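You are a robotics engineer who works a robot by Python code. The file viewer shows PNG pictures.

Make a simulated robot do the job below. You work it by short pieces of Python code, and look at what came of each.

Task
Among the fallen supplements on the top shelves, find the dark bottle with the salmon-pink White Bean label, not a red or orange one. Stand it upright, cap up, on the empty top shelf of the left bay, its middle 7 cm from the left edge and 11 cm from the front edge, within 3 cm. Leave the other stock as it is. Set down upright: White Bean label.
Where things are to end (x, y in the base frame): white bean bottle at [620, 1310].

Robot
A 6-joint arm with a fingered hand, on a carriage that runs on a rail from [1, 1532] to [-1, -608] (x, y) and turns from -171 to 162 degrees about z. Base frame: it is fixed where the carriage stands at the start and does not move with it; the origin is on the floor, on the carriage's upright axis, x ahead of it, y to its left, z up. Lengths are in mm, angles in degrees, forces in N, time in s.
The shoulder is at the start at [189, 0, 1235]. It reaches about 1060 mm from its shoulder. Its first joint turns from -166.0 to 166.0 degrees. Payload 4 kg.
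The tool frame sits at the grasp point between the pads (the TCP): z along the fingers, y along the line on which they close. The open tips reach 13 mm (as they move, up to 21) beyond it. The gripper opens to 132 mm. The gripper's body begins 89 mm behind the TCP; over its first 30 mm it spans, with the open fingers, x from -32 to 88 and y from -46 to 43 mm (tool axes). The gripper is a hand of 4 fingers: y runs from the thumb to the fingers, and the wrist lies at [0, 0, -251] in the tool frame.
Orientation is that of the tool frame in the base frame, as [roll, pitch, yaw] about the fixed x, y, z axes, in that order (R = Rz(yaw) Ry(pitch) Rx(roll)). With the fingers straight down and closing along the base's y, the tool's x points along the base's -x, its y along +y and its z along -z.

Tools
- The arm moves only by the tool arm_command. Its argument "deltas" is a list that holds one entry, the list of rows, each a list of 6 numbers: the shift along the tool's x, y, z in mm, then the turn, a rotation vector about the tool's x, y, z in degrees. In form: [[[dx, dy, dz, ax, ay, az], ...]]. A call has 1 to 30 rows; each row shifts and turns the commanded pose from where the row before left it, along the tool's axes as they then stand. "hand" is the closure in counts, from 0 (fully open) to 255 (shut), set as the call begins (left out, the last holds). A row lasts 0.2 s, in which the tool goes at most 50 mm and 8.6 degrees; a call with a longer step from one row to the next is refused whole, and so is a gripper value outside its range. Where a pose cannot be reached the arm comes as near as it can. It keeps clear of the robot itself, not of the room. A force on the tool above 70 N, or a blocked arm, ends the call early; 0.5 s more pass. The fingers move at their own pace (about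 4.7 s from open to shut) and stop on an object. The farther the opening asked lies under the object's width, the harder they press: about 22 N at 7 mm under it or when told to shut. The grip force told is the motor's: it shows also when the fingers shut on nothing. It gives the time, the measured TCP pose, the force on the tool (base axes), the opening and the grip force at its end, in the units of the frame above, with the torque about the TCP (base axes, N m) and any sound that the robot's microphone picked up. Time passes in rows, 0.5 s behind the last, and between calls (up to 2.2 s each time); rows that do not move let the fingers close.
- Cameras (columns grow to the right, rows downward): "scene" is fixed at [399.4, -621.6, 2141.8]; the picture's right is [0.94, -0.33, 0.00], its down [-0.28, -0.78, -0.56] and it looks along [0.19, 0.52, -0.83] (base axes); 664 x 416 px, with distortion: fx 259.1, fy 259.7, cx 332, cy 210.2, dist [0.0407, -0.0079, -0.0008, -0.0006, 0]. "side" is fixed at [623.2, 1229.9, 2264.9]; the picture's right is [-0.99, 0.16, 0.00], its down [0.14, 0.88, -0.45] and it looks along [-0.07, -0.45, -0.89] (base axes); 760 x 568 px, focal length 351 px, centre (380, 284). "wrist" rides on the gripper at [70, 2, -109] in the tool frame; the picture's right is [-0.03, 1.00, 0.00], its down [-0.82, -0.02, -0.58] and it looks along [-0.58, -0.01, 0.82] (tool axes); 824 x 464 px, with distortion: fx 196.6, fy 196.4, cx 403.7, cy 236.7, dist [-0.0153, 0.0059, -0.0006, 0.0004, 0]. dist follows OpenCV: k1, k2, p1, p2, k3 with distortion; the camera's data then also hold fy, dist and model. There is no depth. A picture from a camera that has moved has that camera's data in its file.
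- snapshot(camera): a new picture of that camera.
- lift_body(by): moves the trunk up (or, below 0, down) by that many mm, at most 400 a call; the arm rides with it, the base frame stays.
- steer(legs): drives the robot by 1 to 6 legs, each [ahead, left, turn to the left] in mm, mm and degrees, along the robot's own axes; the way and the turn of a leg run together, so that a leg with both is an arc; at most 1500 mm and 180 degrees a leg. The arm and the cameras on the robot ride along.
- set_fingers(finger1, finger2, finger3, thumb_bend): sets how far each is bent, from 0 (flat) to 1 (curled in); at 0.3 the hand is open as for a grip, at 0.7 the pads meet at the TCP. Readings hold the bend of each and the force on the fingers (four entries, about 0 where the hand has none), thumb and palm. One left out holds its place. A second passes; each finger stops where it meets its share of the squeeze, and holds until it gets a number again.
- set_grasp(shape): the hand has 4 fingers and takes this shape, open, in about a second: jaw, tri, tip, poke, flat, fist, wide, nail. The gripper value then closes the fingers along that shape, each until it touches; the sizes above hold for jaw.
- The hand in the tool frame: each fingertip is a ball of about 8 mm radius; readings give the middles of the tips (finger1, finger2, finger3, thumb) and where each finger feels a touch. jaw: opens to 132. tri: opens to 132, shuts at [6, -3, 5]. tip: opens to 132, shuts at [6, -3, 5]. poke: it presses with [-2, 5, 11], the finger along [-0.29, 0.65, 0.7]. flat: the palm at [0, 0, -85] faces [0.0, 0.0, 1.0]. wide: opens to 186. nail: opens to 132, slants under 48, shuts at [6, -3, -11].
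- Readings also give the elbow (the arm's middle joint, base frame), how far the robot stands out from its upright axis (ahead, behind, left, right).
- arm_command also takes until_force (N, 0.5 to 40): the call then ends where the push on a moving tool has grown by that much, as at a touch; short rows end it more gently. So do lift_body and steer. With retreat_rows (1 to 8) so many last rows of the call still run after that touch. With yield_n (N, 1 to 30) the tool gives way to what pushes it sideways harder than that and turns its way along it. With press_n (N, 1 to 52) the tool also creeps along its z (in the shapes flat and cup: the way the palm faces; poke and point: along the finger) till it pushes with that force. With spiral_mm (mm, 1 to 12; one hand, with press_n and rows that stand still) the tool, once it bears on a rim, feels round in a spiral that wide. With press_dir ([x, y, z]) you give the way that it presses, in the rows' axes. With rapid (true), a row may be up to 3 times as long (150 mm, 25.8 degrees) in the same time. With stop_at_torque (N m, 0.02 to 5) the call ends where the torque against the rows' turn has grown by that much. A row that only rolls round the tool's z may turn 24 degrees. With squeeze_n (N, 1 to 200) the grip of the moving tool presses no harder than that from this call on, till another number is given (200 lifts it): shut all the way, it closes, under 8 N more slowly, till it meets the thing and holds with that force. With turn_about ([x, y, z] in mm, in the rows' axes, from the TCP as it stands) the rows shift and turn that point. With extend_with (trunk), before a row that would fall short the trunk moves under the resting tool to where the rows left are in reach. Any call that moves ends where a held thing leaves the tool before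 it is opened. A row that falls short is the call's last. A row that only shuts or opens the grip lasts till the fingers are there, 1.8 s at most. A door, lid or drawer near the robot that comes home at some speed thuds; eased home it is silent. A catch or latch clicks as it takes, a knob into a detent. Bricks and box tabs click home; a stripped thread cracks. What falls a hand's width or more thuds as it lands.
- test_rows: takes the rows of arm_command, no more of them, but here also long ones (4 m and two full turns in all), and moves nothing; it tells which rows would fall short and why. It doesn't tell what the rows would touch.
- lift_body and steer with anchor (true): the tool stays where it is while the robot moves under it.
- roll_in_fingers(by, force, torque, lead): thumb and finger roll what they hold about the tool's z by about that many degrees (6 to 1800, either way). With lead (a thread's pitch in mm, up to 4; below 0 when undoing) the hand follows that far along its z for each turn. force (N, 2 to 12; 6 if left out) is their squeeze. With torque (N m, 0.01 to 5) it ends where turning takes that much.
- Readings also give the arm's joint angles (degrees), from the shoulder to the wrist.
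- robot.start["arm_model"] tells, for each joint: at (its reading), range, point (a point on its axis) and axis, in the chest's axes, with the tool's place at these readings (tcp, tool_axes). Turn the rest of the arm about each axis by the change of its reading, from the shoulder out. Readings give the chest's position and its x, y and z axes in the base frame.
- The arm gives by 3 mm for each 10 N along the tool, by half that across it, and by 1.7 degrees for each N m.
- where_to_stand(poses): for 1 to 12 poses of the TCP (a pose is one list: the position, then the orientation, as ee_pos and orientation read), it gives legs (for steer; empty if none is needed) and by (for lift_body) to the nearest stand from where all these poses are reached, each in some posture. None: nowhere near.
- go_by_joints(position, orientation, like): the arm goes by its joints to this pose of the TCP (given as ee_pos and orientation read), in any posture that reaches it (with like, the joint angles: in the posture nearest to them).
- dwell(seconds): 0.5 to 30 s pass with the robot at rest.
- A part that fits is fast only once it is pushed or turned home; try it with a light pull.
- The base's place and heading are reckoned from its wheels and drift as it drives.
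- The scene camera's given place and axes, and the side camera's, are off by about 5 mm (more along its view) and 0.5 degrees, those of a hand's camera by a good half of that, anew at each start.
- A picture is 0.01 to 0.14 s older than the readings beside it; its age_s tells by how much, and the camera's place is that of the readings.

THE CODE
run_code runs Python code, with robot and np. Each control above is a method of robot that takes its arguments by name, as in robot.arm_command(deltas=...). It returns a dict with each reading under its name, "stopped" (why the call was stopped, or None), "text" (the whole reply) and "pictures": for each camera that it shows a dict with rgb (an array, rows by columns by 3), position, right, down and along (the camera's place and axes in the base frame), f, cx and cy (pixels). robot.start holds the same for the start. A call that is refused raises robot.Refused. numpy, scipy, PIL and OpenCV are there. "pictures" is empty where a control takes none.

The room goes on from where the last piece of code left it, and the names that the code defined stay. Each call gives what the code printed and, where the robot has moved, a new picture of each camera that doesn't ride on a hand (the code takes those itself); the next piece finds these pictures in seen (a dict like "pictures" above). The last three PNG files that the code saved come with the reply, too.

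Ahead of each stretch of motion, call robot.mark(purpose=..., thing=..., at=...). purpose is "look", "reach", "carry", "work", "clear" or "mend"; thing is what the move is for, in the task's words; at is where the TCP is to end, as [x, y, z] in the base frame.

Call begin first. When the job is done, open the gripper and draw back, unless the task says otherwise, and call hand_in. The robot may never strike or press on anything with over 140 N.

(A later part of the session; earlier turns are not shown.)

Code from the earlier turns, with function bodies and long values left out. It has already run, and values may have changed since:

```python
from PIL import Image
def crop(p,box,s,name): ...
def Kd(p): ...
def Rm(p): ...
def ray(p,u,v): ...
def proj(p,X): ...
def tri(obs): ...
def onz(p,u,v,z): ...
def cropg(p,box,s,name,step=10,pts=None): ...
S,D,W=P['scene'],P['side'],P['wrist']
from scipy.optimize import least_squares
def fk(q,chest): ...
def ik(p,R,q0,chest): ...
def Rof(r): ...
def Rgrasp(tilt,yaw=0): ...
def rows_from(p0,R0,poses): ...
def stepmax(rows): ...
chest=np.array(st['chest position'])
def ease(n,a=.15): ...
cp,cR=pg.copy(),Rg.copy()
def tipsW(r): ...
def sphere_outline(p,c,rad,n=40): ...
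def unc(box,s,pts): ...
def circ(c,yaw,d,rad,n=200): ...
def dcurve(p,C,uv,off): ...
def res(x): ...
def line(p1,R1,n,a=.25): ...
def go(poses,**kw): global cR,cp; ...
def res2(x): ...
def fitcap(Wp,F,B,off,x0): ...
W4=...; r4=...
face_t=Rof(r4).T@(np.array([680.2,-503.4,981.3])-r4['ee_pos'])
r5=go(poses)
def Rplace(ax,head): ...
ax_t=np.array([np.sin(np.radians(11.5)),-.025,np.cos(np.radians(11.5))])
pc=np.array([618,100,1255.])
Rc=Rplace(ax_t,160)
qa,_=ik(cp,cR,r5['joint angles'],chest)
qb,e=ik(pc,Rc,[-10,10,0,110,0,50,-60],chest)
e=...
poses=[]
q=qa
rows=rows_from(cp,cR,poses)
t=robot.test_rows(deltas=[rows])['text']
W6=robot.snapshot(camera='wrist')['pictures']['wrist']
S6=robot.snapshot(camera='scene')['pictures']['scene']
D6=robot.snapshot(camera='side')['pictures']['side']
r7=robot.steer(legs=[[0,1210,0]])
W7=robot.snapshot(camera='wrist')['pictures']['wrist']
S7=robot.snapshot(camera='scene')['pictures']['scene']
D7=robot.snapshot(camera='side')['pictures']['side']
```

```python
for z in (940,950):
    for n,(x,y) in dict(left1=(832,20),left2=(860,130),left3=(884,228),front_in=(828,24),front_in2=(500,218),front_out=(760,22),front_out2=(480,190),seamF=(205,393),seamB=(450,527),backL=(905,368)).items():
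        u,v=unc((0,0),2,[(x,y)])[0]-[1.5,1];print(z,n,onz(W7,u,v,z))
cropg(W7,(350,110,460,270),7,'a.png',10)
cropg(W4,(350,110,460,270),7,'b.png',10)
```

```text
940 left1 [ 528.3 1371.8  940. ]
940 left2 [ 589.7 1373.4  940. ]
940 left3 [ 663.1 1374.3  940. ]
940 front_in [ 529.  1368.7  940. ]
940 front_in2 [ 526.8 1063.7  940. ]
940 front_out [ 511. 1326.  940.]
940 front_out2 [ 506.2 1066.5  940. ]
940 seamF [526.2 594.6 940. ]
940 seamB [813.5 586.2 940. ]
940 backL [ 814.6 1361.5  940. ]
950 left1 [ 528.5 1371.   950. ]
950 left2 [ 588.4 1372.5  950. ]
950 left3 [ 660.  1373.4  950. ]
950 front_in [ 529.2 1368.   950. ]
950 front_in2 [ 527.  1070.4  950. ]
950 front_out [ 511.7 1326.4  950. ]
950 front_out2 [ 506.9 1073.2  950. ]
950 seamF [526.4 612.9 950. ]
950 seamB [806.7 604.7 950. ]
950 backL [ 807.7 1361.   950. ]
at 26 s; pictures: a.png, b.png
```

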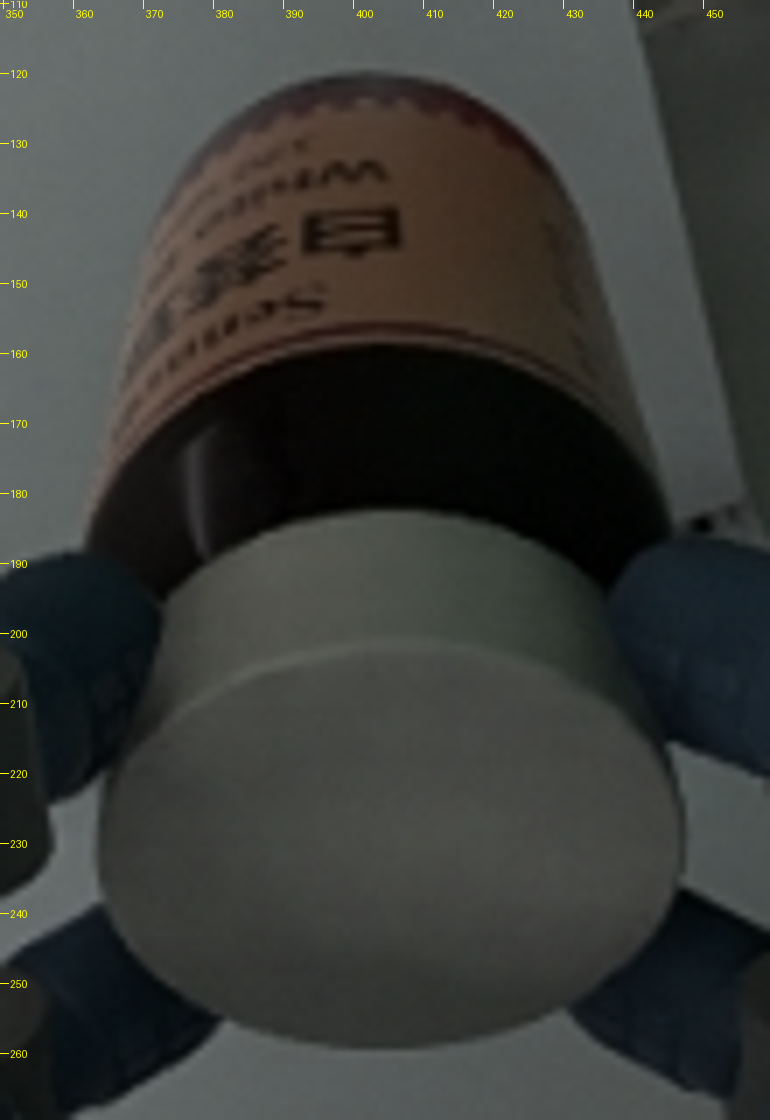

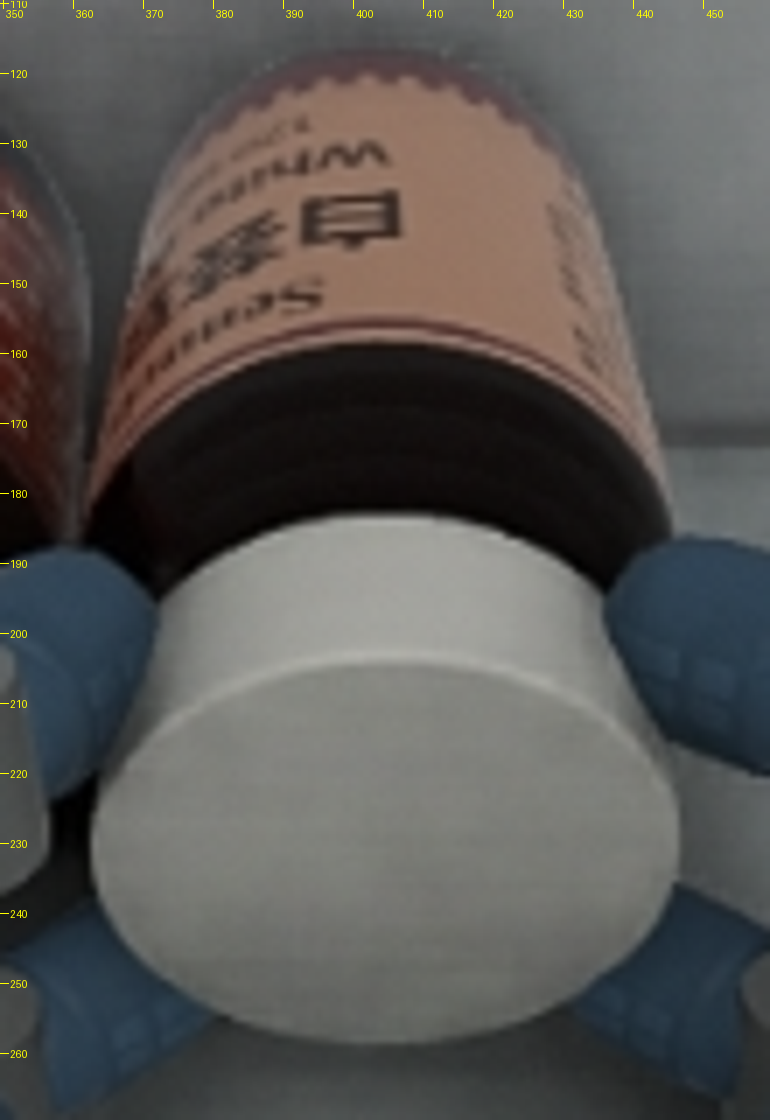

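```python
def circ3(c,a,d,rad,n=240):
    a=a/np.linalg.norm(a);b=np.cross(a,[0.1,1,0]);b/=np.linalg.norm(b);e=np.cross(a,b)
    t=np.linspace(0,2*np.pi,n,endpoint=False);return c+a*d+rad*(np.outer(np.cos(t),b)+np.outer(np.sin(t),e))
bb=(350,110)
obs7=[unc(bb,7,[(395,643),(260,668),(150,730),(98,840),(135,945),(240,1022),(395,1049),(540,1020),(650,930),(686,830),(630,715),(520,660)]),
      unc(bb,7,[(395,509),(280,528),(190,578),(510,530),(590,582)]),unc(bb,7,[(385,344),(260,365),(150,440),(510,368),(610,440)]),unc(bb,7,[(370,72),(280,90),(210,140),(470,93),(540,150)])]
obs4=[unc(bb,7,[(390,655),(260,678),(150,735),(91,845),(130,945),(230,1016),(390,1044),(535,1017),(640,935),(681,835),(625,725),(520,675)]),
      unc(bb,7,[(390,514),(280,532),(190,578),(510,537),(585,582)]),unc(bb,7,[(385,342),(260,364),(150,437),(510,366),(610,440)]),unc(bb,7,[(380,48),(285,66),(475,66)])]
def fitin(Wp,rr,obs):
    R=Rof(rr);p=np.array(rr['ee_pos'])
    def f(x):
        c=p+R@x[:3];a=R@np.array([x[3],x[4],1])
        return np.concatenate([dcurve(Wp,circ3(c,a,d,rad),o,np.array([1.7,1.])) for o,(d,rad) in zip(obs,[(0,26.65),(18.5,26.65),(41.25,30.5),(118.3,30.5)])])
    s=least_squares(f,[-2.5,-.5,-4,.22,-.02],x_scale=[1,1,1,.01,.01],diff_step=1e-3)
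    print(s.x[:3],np.degrees(np.arctan(s.x[3:])),np.sqrt((s.fun**2).mean()));return s.x
x4=fitin(W4,r4,obs4);x7=fitin(W7,r7,obs7)
```

```text
[-1.7  -0.5  -5.46] [14.74 -0.97] 0.3418744588527083
[-2.25 -1.49 -3.91] [12.83 -1.21] 0.3515859814702194
at 26 s; pictures: none, as the robot has not moved
```

```python
ax_t=np.array([np.tan(np.radians(13.0)),np.tan(np.radians(-1.3)),1]);ax_t/=np.linalg.norm(ax_t);face_t=x7[:3]
cp,cR=np.array(r7['ee_pos']),Rof(r7)
Rp=Rplace(ax_t,159.6);pp=np.array([623,1306,949.])-Rp@(face_t+ax_t*120);print(pp)
robot.mark(purpose="carry",thing="white bean bottle",at=[float(v) for v in pp.round()])
r8=go(line(pp+[0,0,12],Rp,9,.35))
if not r8['stopped']:
    r9=go([(cp-np.array([0,0,2.5*i]),cR) for i in range(1,11)],until_force=2.5)
W9=robot.snapshot(camera='wrist')['pictures']['wrist'];S9=robot.snapshot(camera='scene')['pictures']['scene']
cropg(W9,(200,0,620,300),3,'a.png',20)
cropg(S9,(240,50,320,130),10,'b.png',10)
```

```text
[ 622.31 1307.94 1064.72]
step (np.float64(30.5), np.float64(0.26))
None
t: 28.4
ee_pos: [622.6, 1307.5, 1074.9]
orientation: [178.4, 12.8, 159.7]
contact_force: [-0.2, -0.3, -1.4]
wrist_torque: [-0.01, -0.02, 0.02]
finger_gap: 38.4
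finger_force: 21.8
shape: jaw
bend: [0.59, 0.6, 0.6, 0.58]
finger forces: [22.2, 20.7, 17.7, 0.0, 24.8, 0.1]
fingertips: [[18.6, 27.4, 5.6], [-18.2, 24.5, 4.8], [-17.8, -25.1, 4.2], [18.7, -26.8, 4.5]]
touch: [[16.8, 23.0, 4.9], [-15.4, 21.4, 3.6], [-14.2, -22.4, 4.6], [17.2, -22.5, 5.6]]
joint angles: [-16.5, 18.0, 0.0, 131.9, -19.1, 19.7, -36.4]
elbow: [353.1, 1257.9, 1624.5]
joints allow a turn about the tool's z of: [210.0, -140.0]
trunk travel left (down, up): [-549.0, 79.0]
robot x, y, heading: [0.4, 1214.6, -0.3]
stands out: [661.0, 300.0, 549.0, 2052.0]
chest position: [189.6, 1211.0, 1235.1]
chest axes: [[1.0, -0.0059, 0.0], [0.0059, 1.0, 0.0], [0.0, 0.0, 1.0]]
step (np.float64(2.5), np.float64(0.0))
stopped in row 8: the force on the tool changed by as much as was asked; the commanded pose now lies on the row's line, as far along as the tool got
t: 30.5
ee_pos: [622.1, 1308.4, 1060.7]
orientation: [178.4, 12.9, 159.8]
contact_force: [-0.1, -0.3, 0.5]
wrist_torque: [-0.03, 0.02, -0.03]
finger_gap: 38.3
finger_force: 22.3
shape: jaw
bend: [0.59, 0.6, 0.6, 0.58]
finger forces: [22.9, 20.4, 18.1, 0.1, 24.6, 0.1]
fingertips: [[18.6, 27.4, 5.6], [-17.4, 24.8, 4.5], [-17.8, -25.1, 4.2], [19.4, -27.4, 3.7]]
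touch: [[16.6, 23.1, 4.9], [-15.6, 20.7, 3.6], [-14.3, -21.7, 3.2], [16.5, -23.5, 4.2]]
joint angles: [-16.4, 20.0, 0.0, 132.4, -21.6, 17.5, -33.8]
elbow: [365.7, 1265.2, 1616.1]
joints allow a turn about the tool's z of: [200.0, -140.0]
trunk travel left (down, up): [-549.0, 79.0]
robot x, y, heading: [0.4, 1214.6, -0.3]
stands out: [661.0, 300.0, 549.0, 2052.0]
chest position: [189.6, 1211.0, 1235.1]
chest axes: [[1.0, -0.0059, 0.0], [0.0059, 1.0, 0.0], [0.0, 0.0, 1.0]]
stopped in row 8: the force on the tool changed by as much as was asked; the commanded pose now lies on the row's line, as far along as the tool got
at 30 s; pictures: scene, side, a.png, b.png
```

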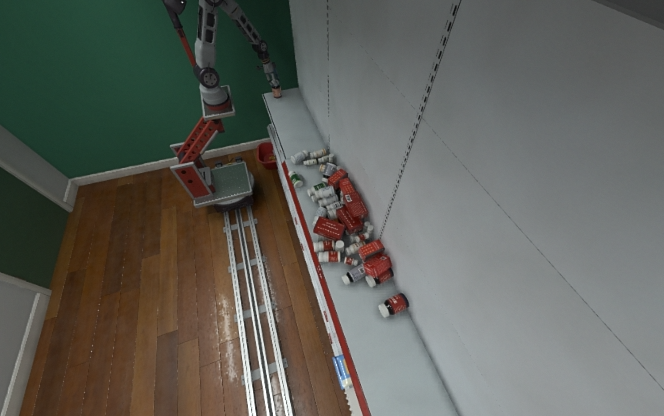

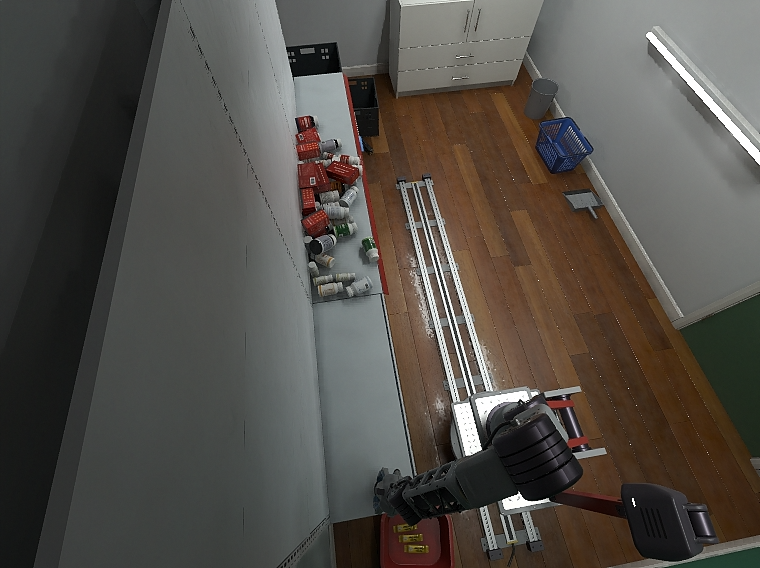

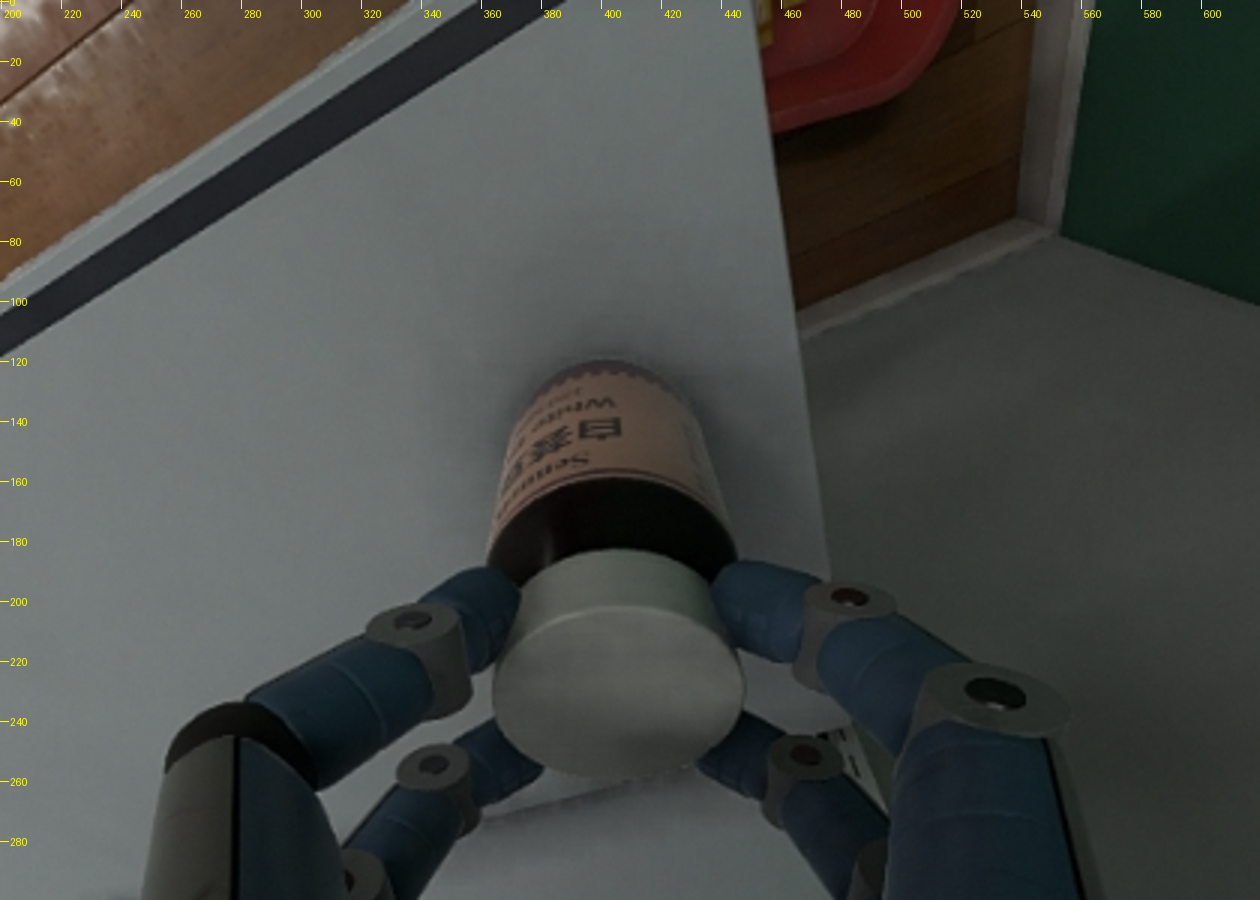

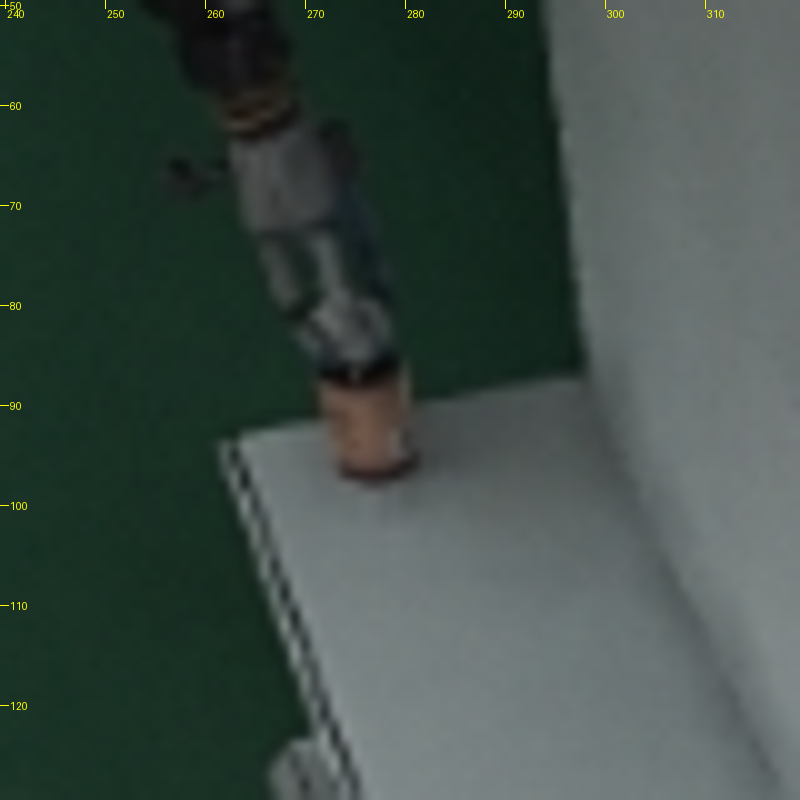

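```python
pe=cp+np.array([-150,0,170.])
robot.mark(purpose="clear",thing="white bean bottle",at=[float(v) for v in pe.round()])
r10=go([(cp,cR)]*2,hand=120)
if r10['finger_gap']>58 and max(r10['finger forces'])<1:
    p0_=cp.copy()
    r11=go([(p0_+(pe-p0_)*np.array([u**2.2,u,1-(1-u)**1.6]),cR) for u in np.minimum(ease(10,.3),1)],hand=0)
WF=robot.snapshot(camera='wrist')['pictures']['wrist'];SF=robot.snapshot(camera='scene')['pictures']['scene'];DF=robot.snapshot(camera='side')['pictures']['side']
cropg(WF,(260,100,560,340),4,'a.png',20)
cropg(DF,(310,430,450,550),7,'b.png',10)
im=np.hstack([S['rgb'][140:345,275:425],SF['rgb'][140:345,275:425],D['rgb'][100:305,285:395],DF['rgb'][100:305,285:395]])
Image.fromarray(im).resize((im.shape[1]*3,im.shape[0]*3),Image.BICUBIC).save('c.png')
```

```text
step (np.float64(0.0), np.float64(0.0))
None
t: 32.2
ee_pos: [622.0, 1308.3, 1060.6]
orientation: [178.4, 12.8, 159.7]
contact_force: [-0.4, 0.4, 0.6]
mean force: [0.0, 0.03, 0.53]
wrist_torque: [0.0, -0.02, 0.04]
finger_gap: 69.4
finger_force: 0.1
shape: jaw
bend: [0.49, 0.49, 0.49, 0.49]
finger forces: [0.0, 0.0, 0.1, 0.1, 0.1, 0.0]
fingertips: [[18.0, 42.0, 4.6], [-17.3, 43.1, 5.6], [-18.1, -43.5, 4.9], [19.6, -43.1, 5.2]]
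joint angles: [-16.4, 20.0, 0.0, 132.4, -21.6, 17.4, -33.8]
elbow: [366.1, 1261.3, 1619.1]
joints allow a turn about the tool's z of: [200.0, -140.0]
trunk travel left (down, up): [-549.0, 79.0]
robot x, y, heading: [0.4, 1214.6, -0.3]
stands out: [665.0, 300.0, 549.0, 2052.0]
chest position: [189.6, 1210.9, 1235.1]
chest axes: [[1.0, -0.0059, 0.0], [0.0059, 1.0, 0.0], [0.0, 0.0, 1.0]]
step (np.float64(36.4), np.float64(0.0))
None
t: 34.7
ee_pos: [472.3, 1309.6, 1230.0]
orientation: [178.4, 12.9, 159.7]
contact_force: [-0.1, 0.5, -0.2]
wrist_torque: [0.03, -0.04, -0.01]
finger_gap: 132.1
finger_force: 0.0
shape: jaw
bend: [0.3, 0.29, 0.29, 0.3]
finger forces: [0.0, 0.0, 0.1, 0.0, 0.0, 0.0]
fingertips: [[17.3, 73.5, 5.6], [-18.3, 74.0, 5.1], [-18.2, -73.6, 6.3], [17.6, -74.2, 4.6]]
joint angles: [-26.4, -16.4, 0.0, 140.5, -11.4, 46.2, -36.7]
elbow: [115.8, 1175.0, 1651.7]
joints allow a turn about the tool's z of: [210.0, -130.0]
trunk travel left (down, up): [-549.0, 79.0]
robot x, y, heading: [0.4, 1214.6, -0.3]
stands out: [525.0, 300.0, 549.0, 2052.0]
chest position: [189.6, 1211.0, 1235.1]
chest axes: [[1.0, -0.0059, 0.0], [0.0059, 1.0, 0.0], [0.0, 0.0, 1.0]]
at 35 s; pictures: scene, side, a.png, b.png, c.png
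```

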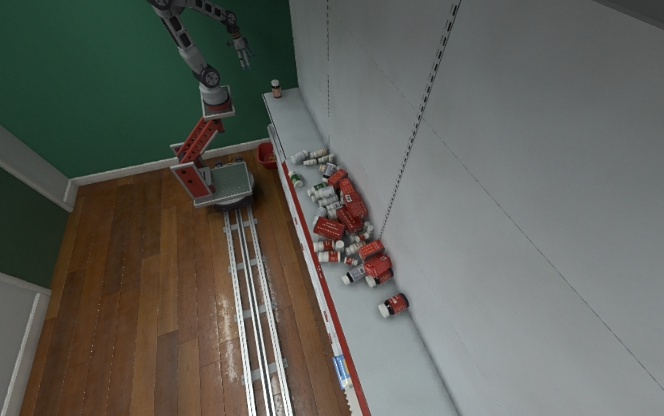

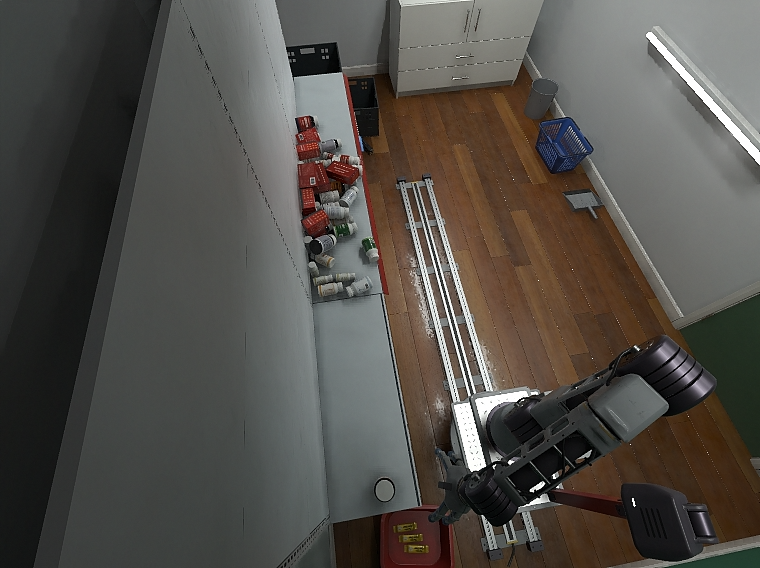

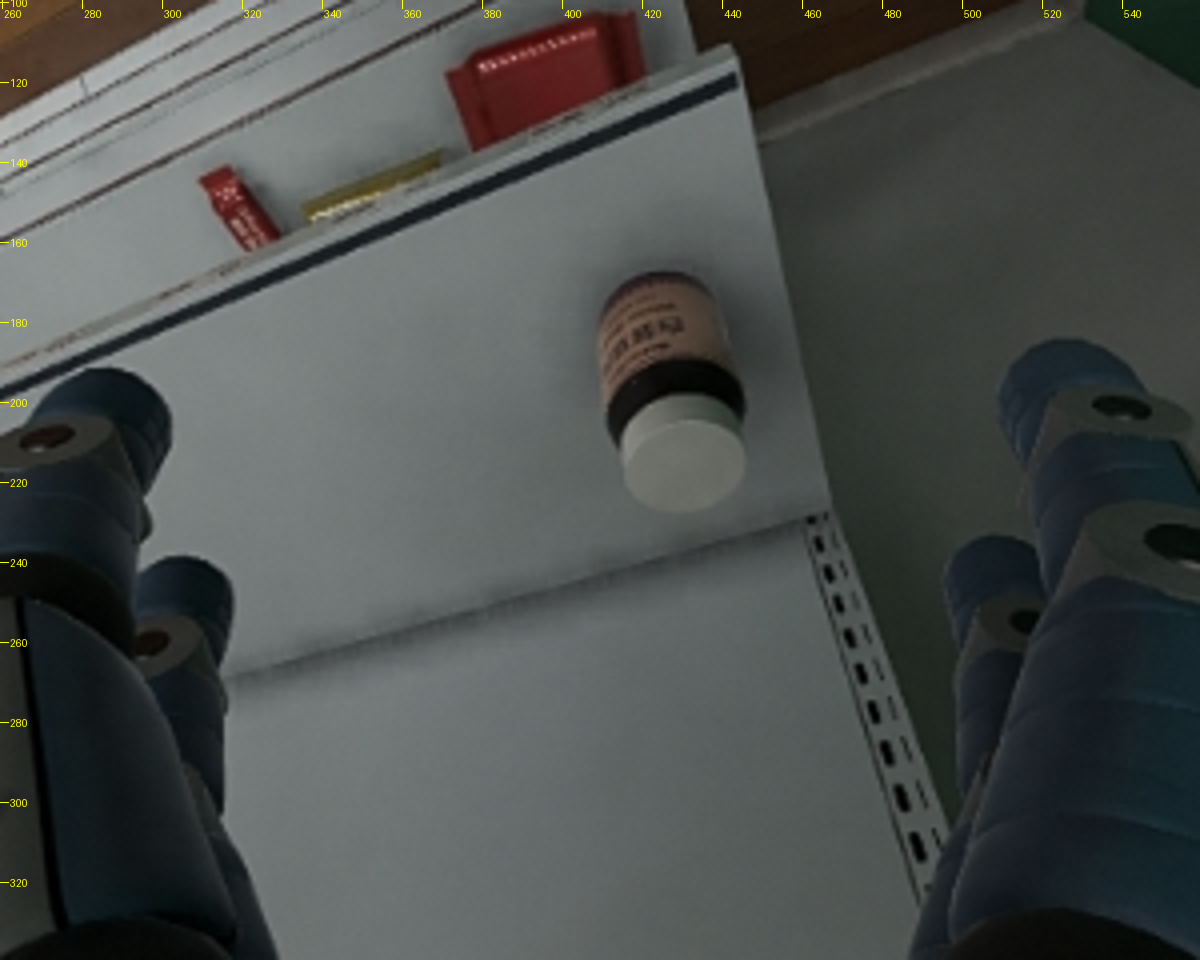

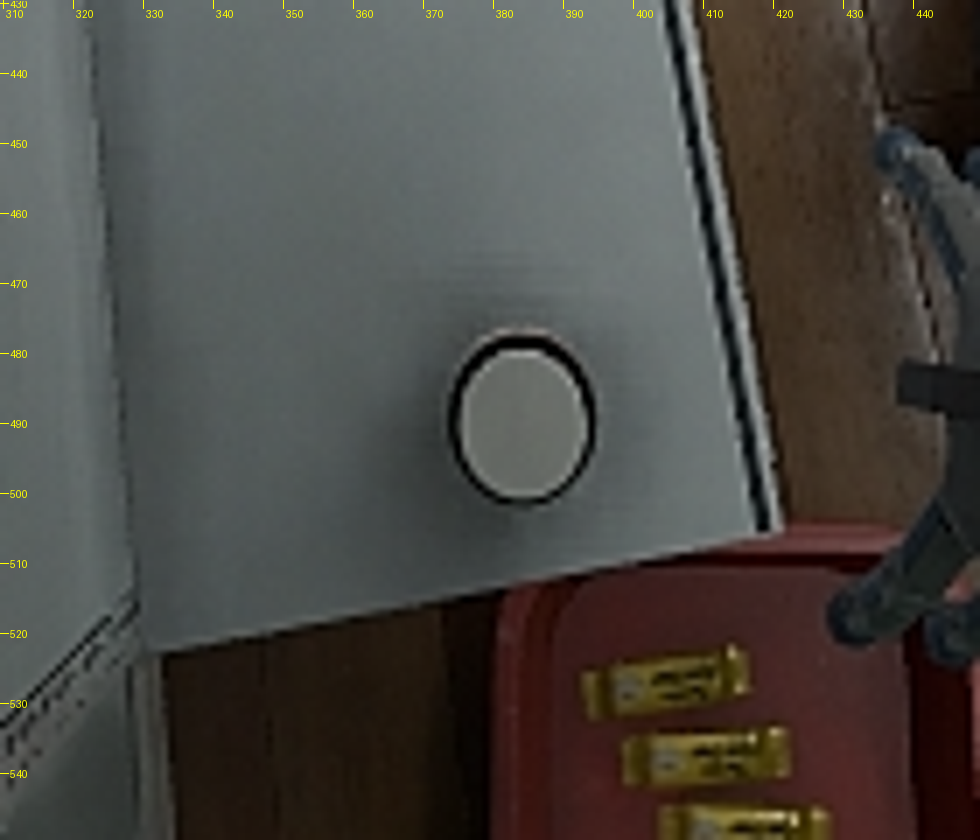

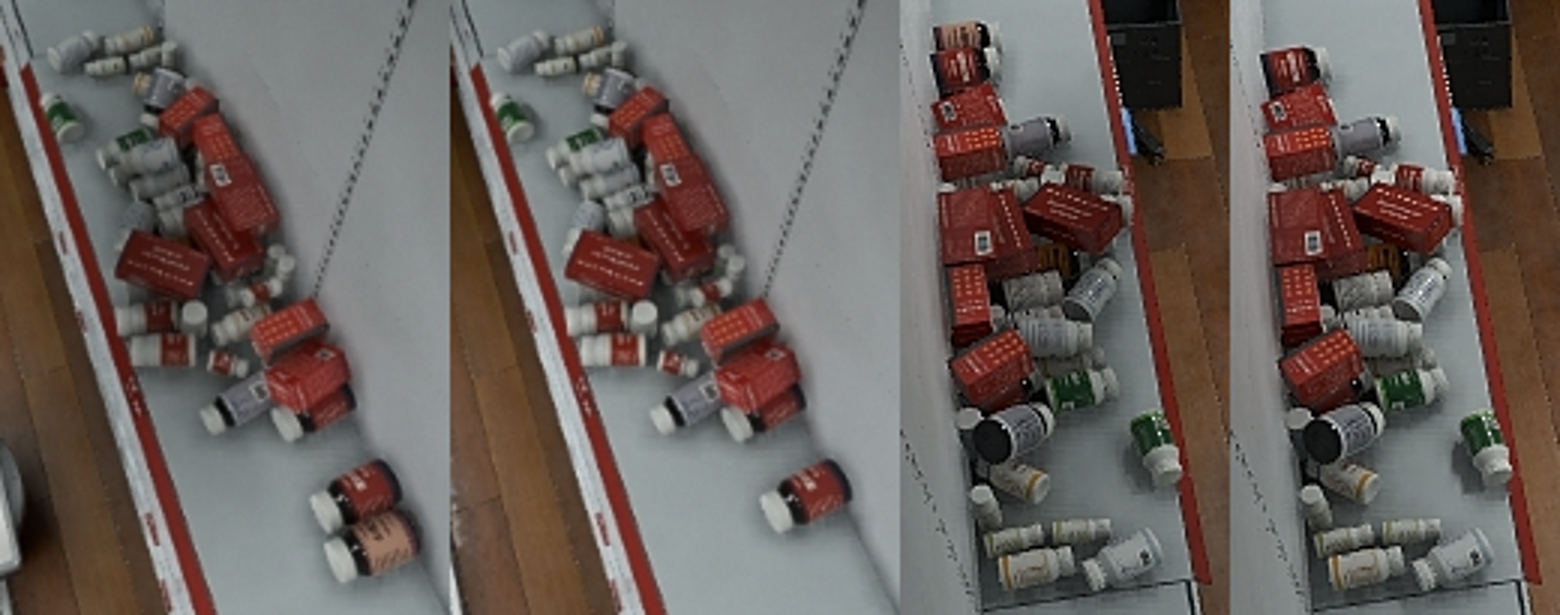

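```python
c=onz(DF,*unc((310,430),7,[(523,423)])[0],1066);k=onz(DF,*unc((310,430),7,[(782,530)])[0],947)
print(c,k,'from left',k[1]-c[1],'from front',c[0]-k[0])
```

```text
[ 622.6 1304.8 1066. ] [ 512.9 1372.7  947. ] from left 67.90000000000009 from front 109.70000000000005
at 35 s; pictures: none, as the robot has not moved
```

Request:
hand_in()

```text
Handed in.
```

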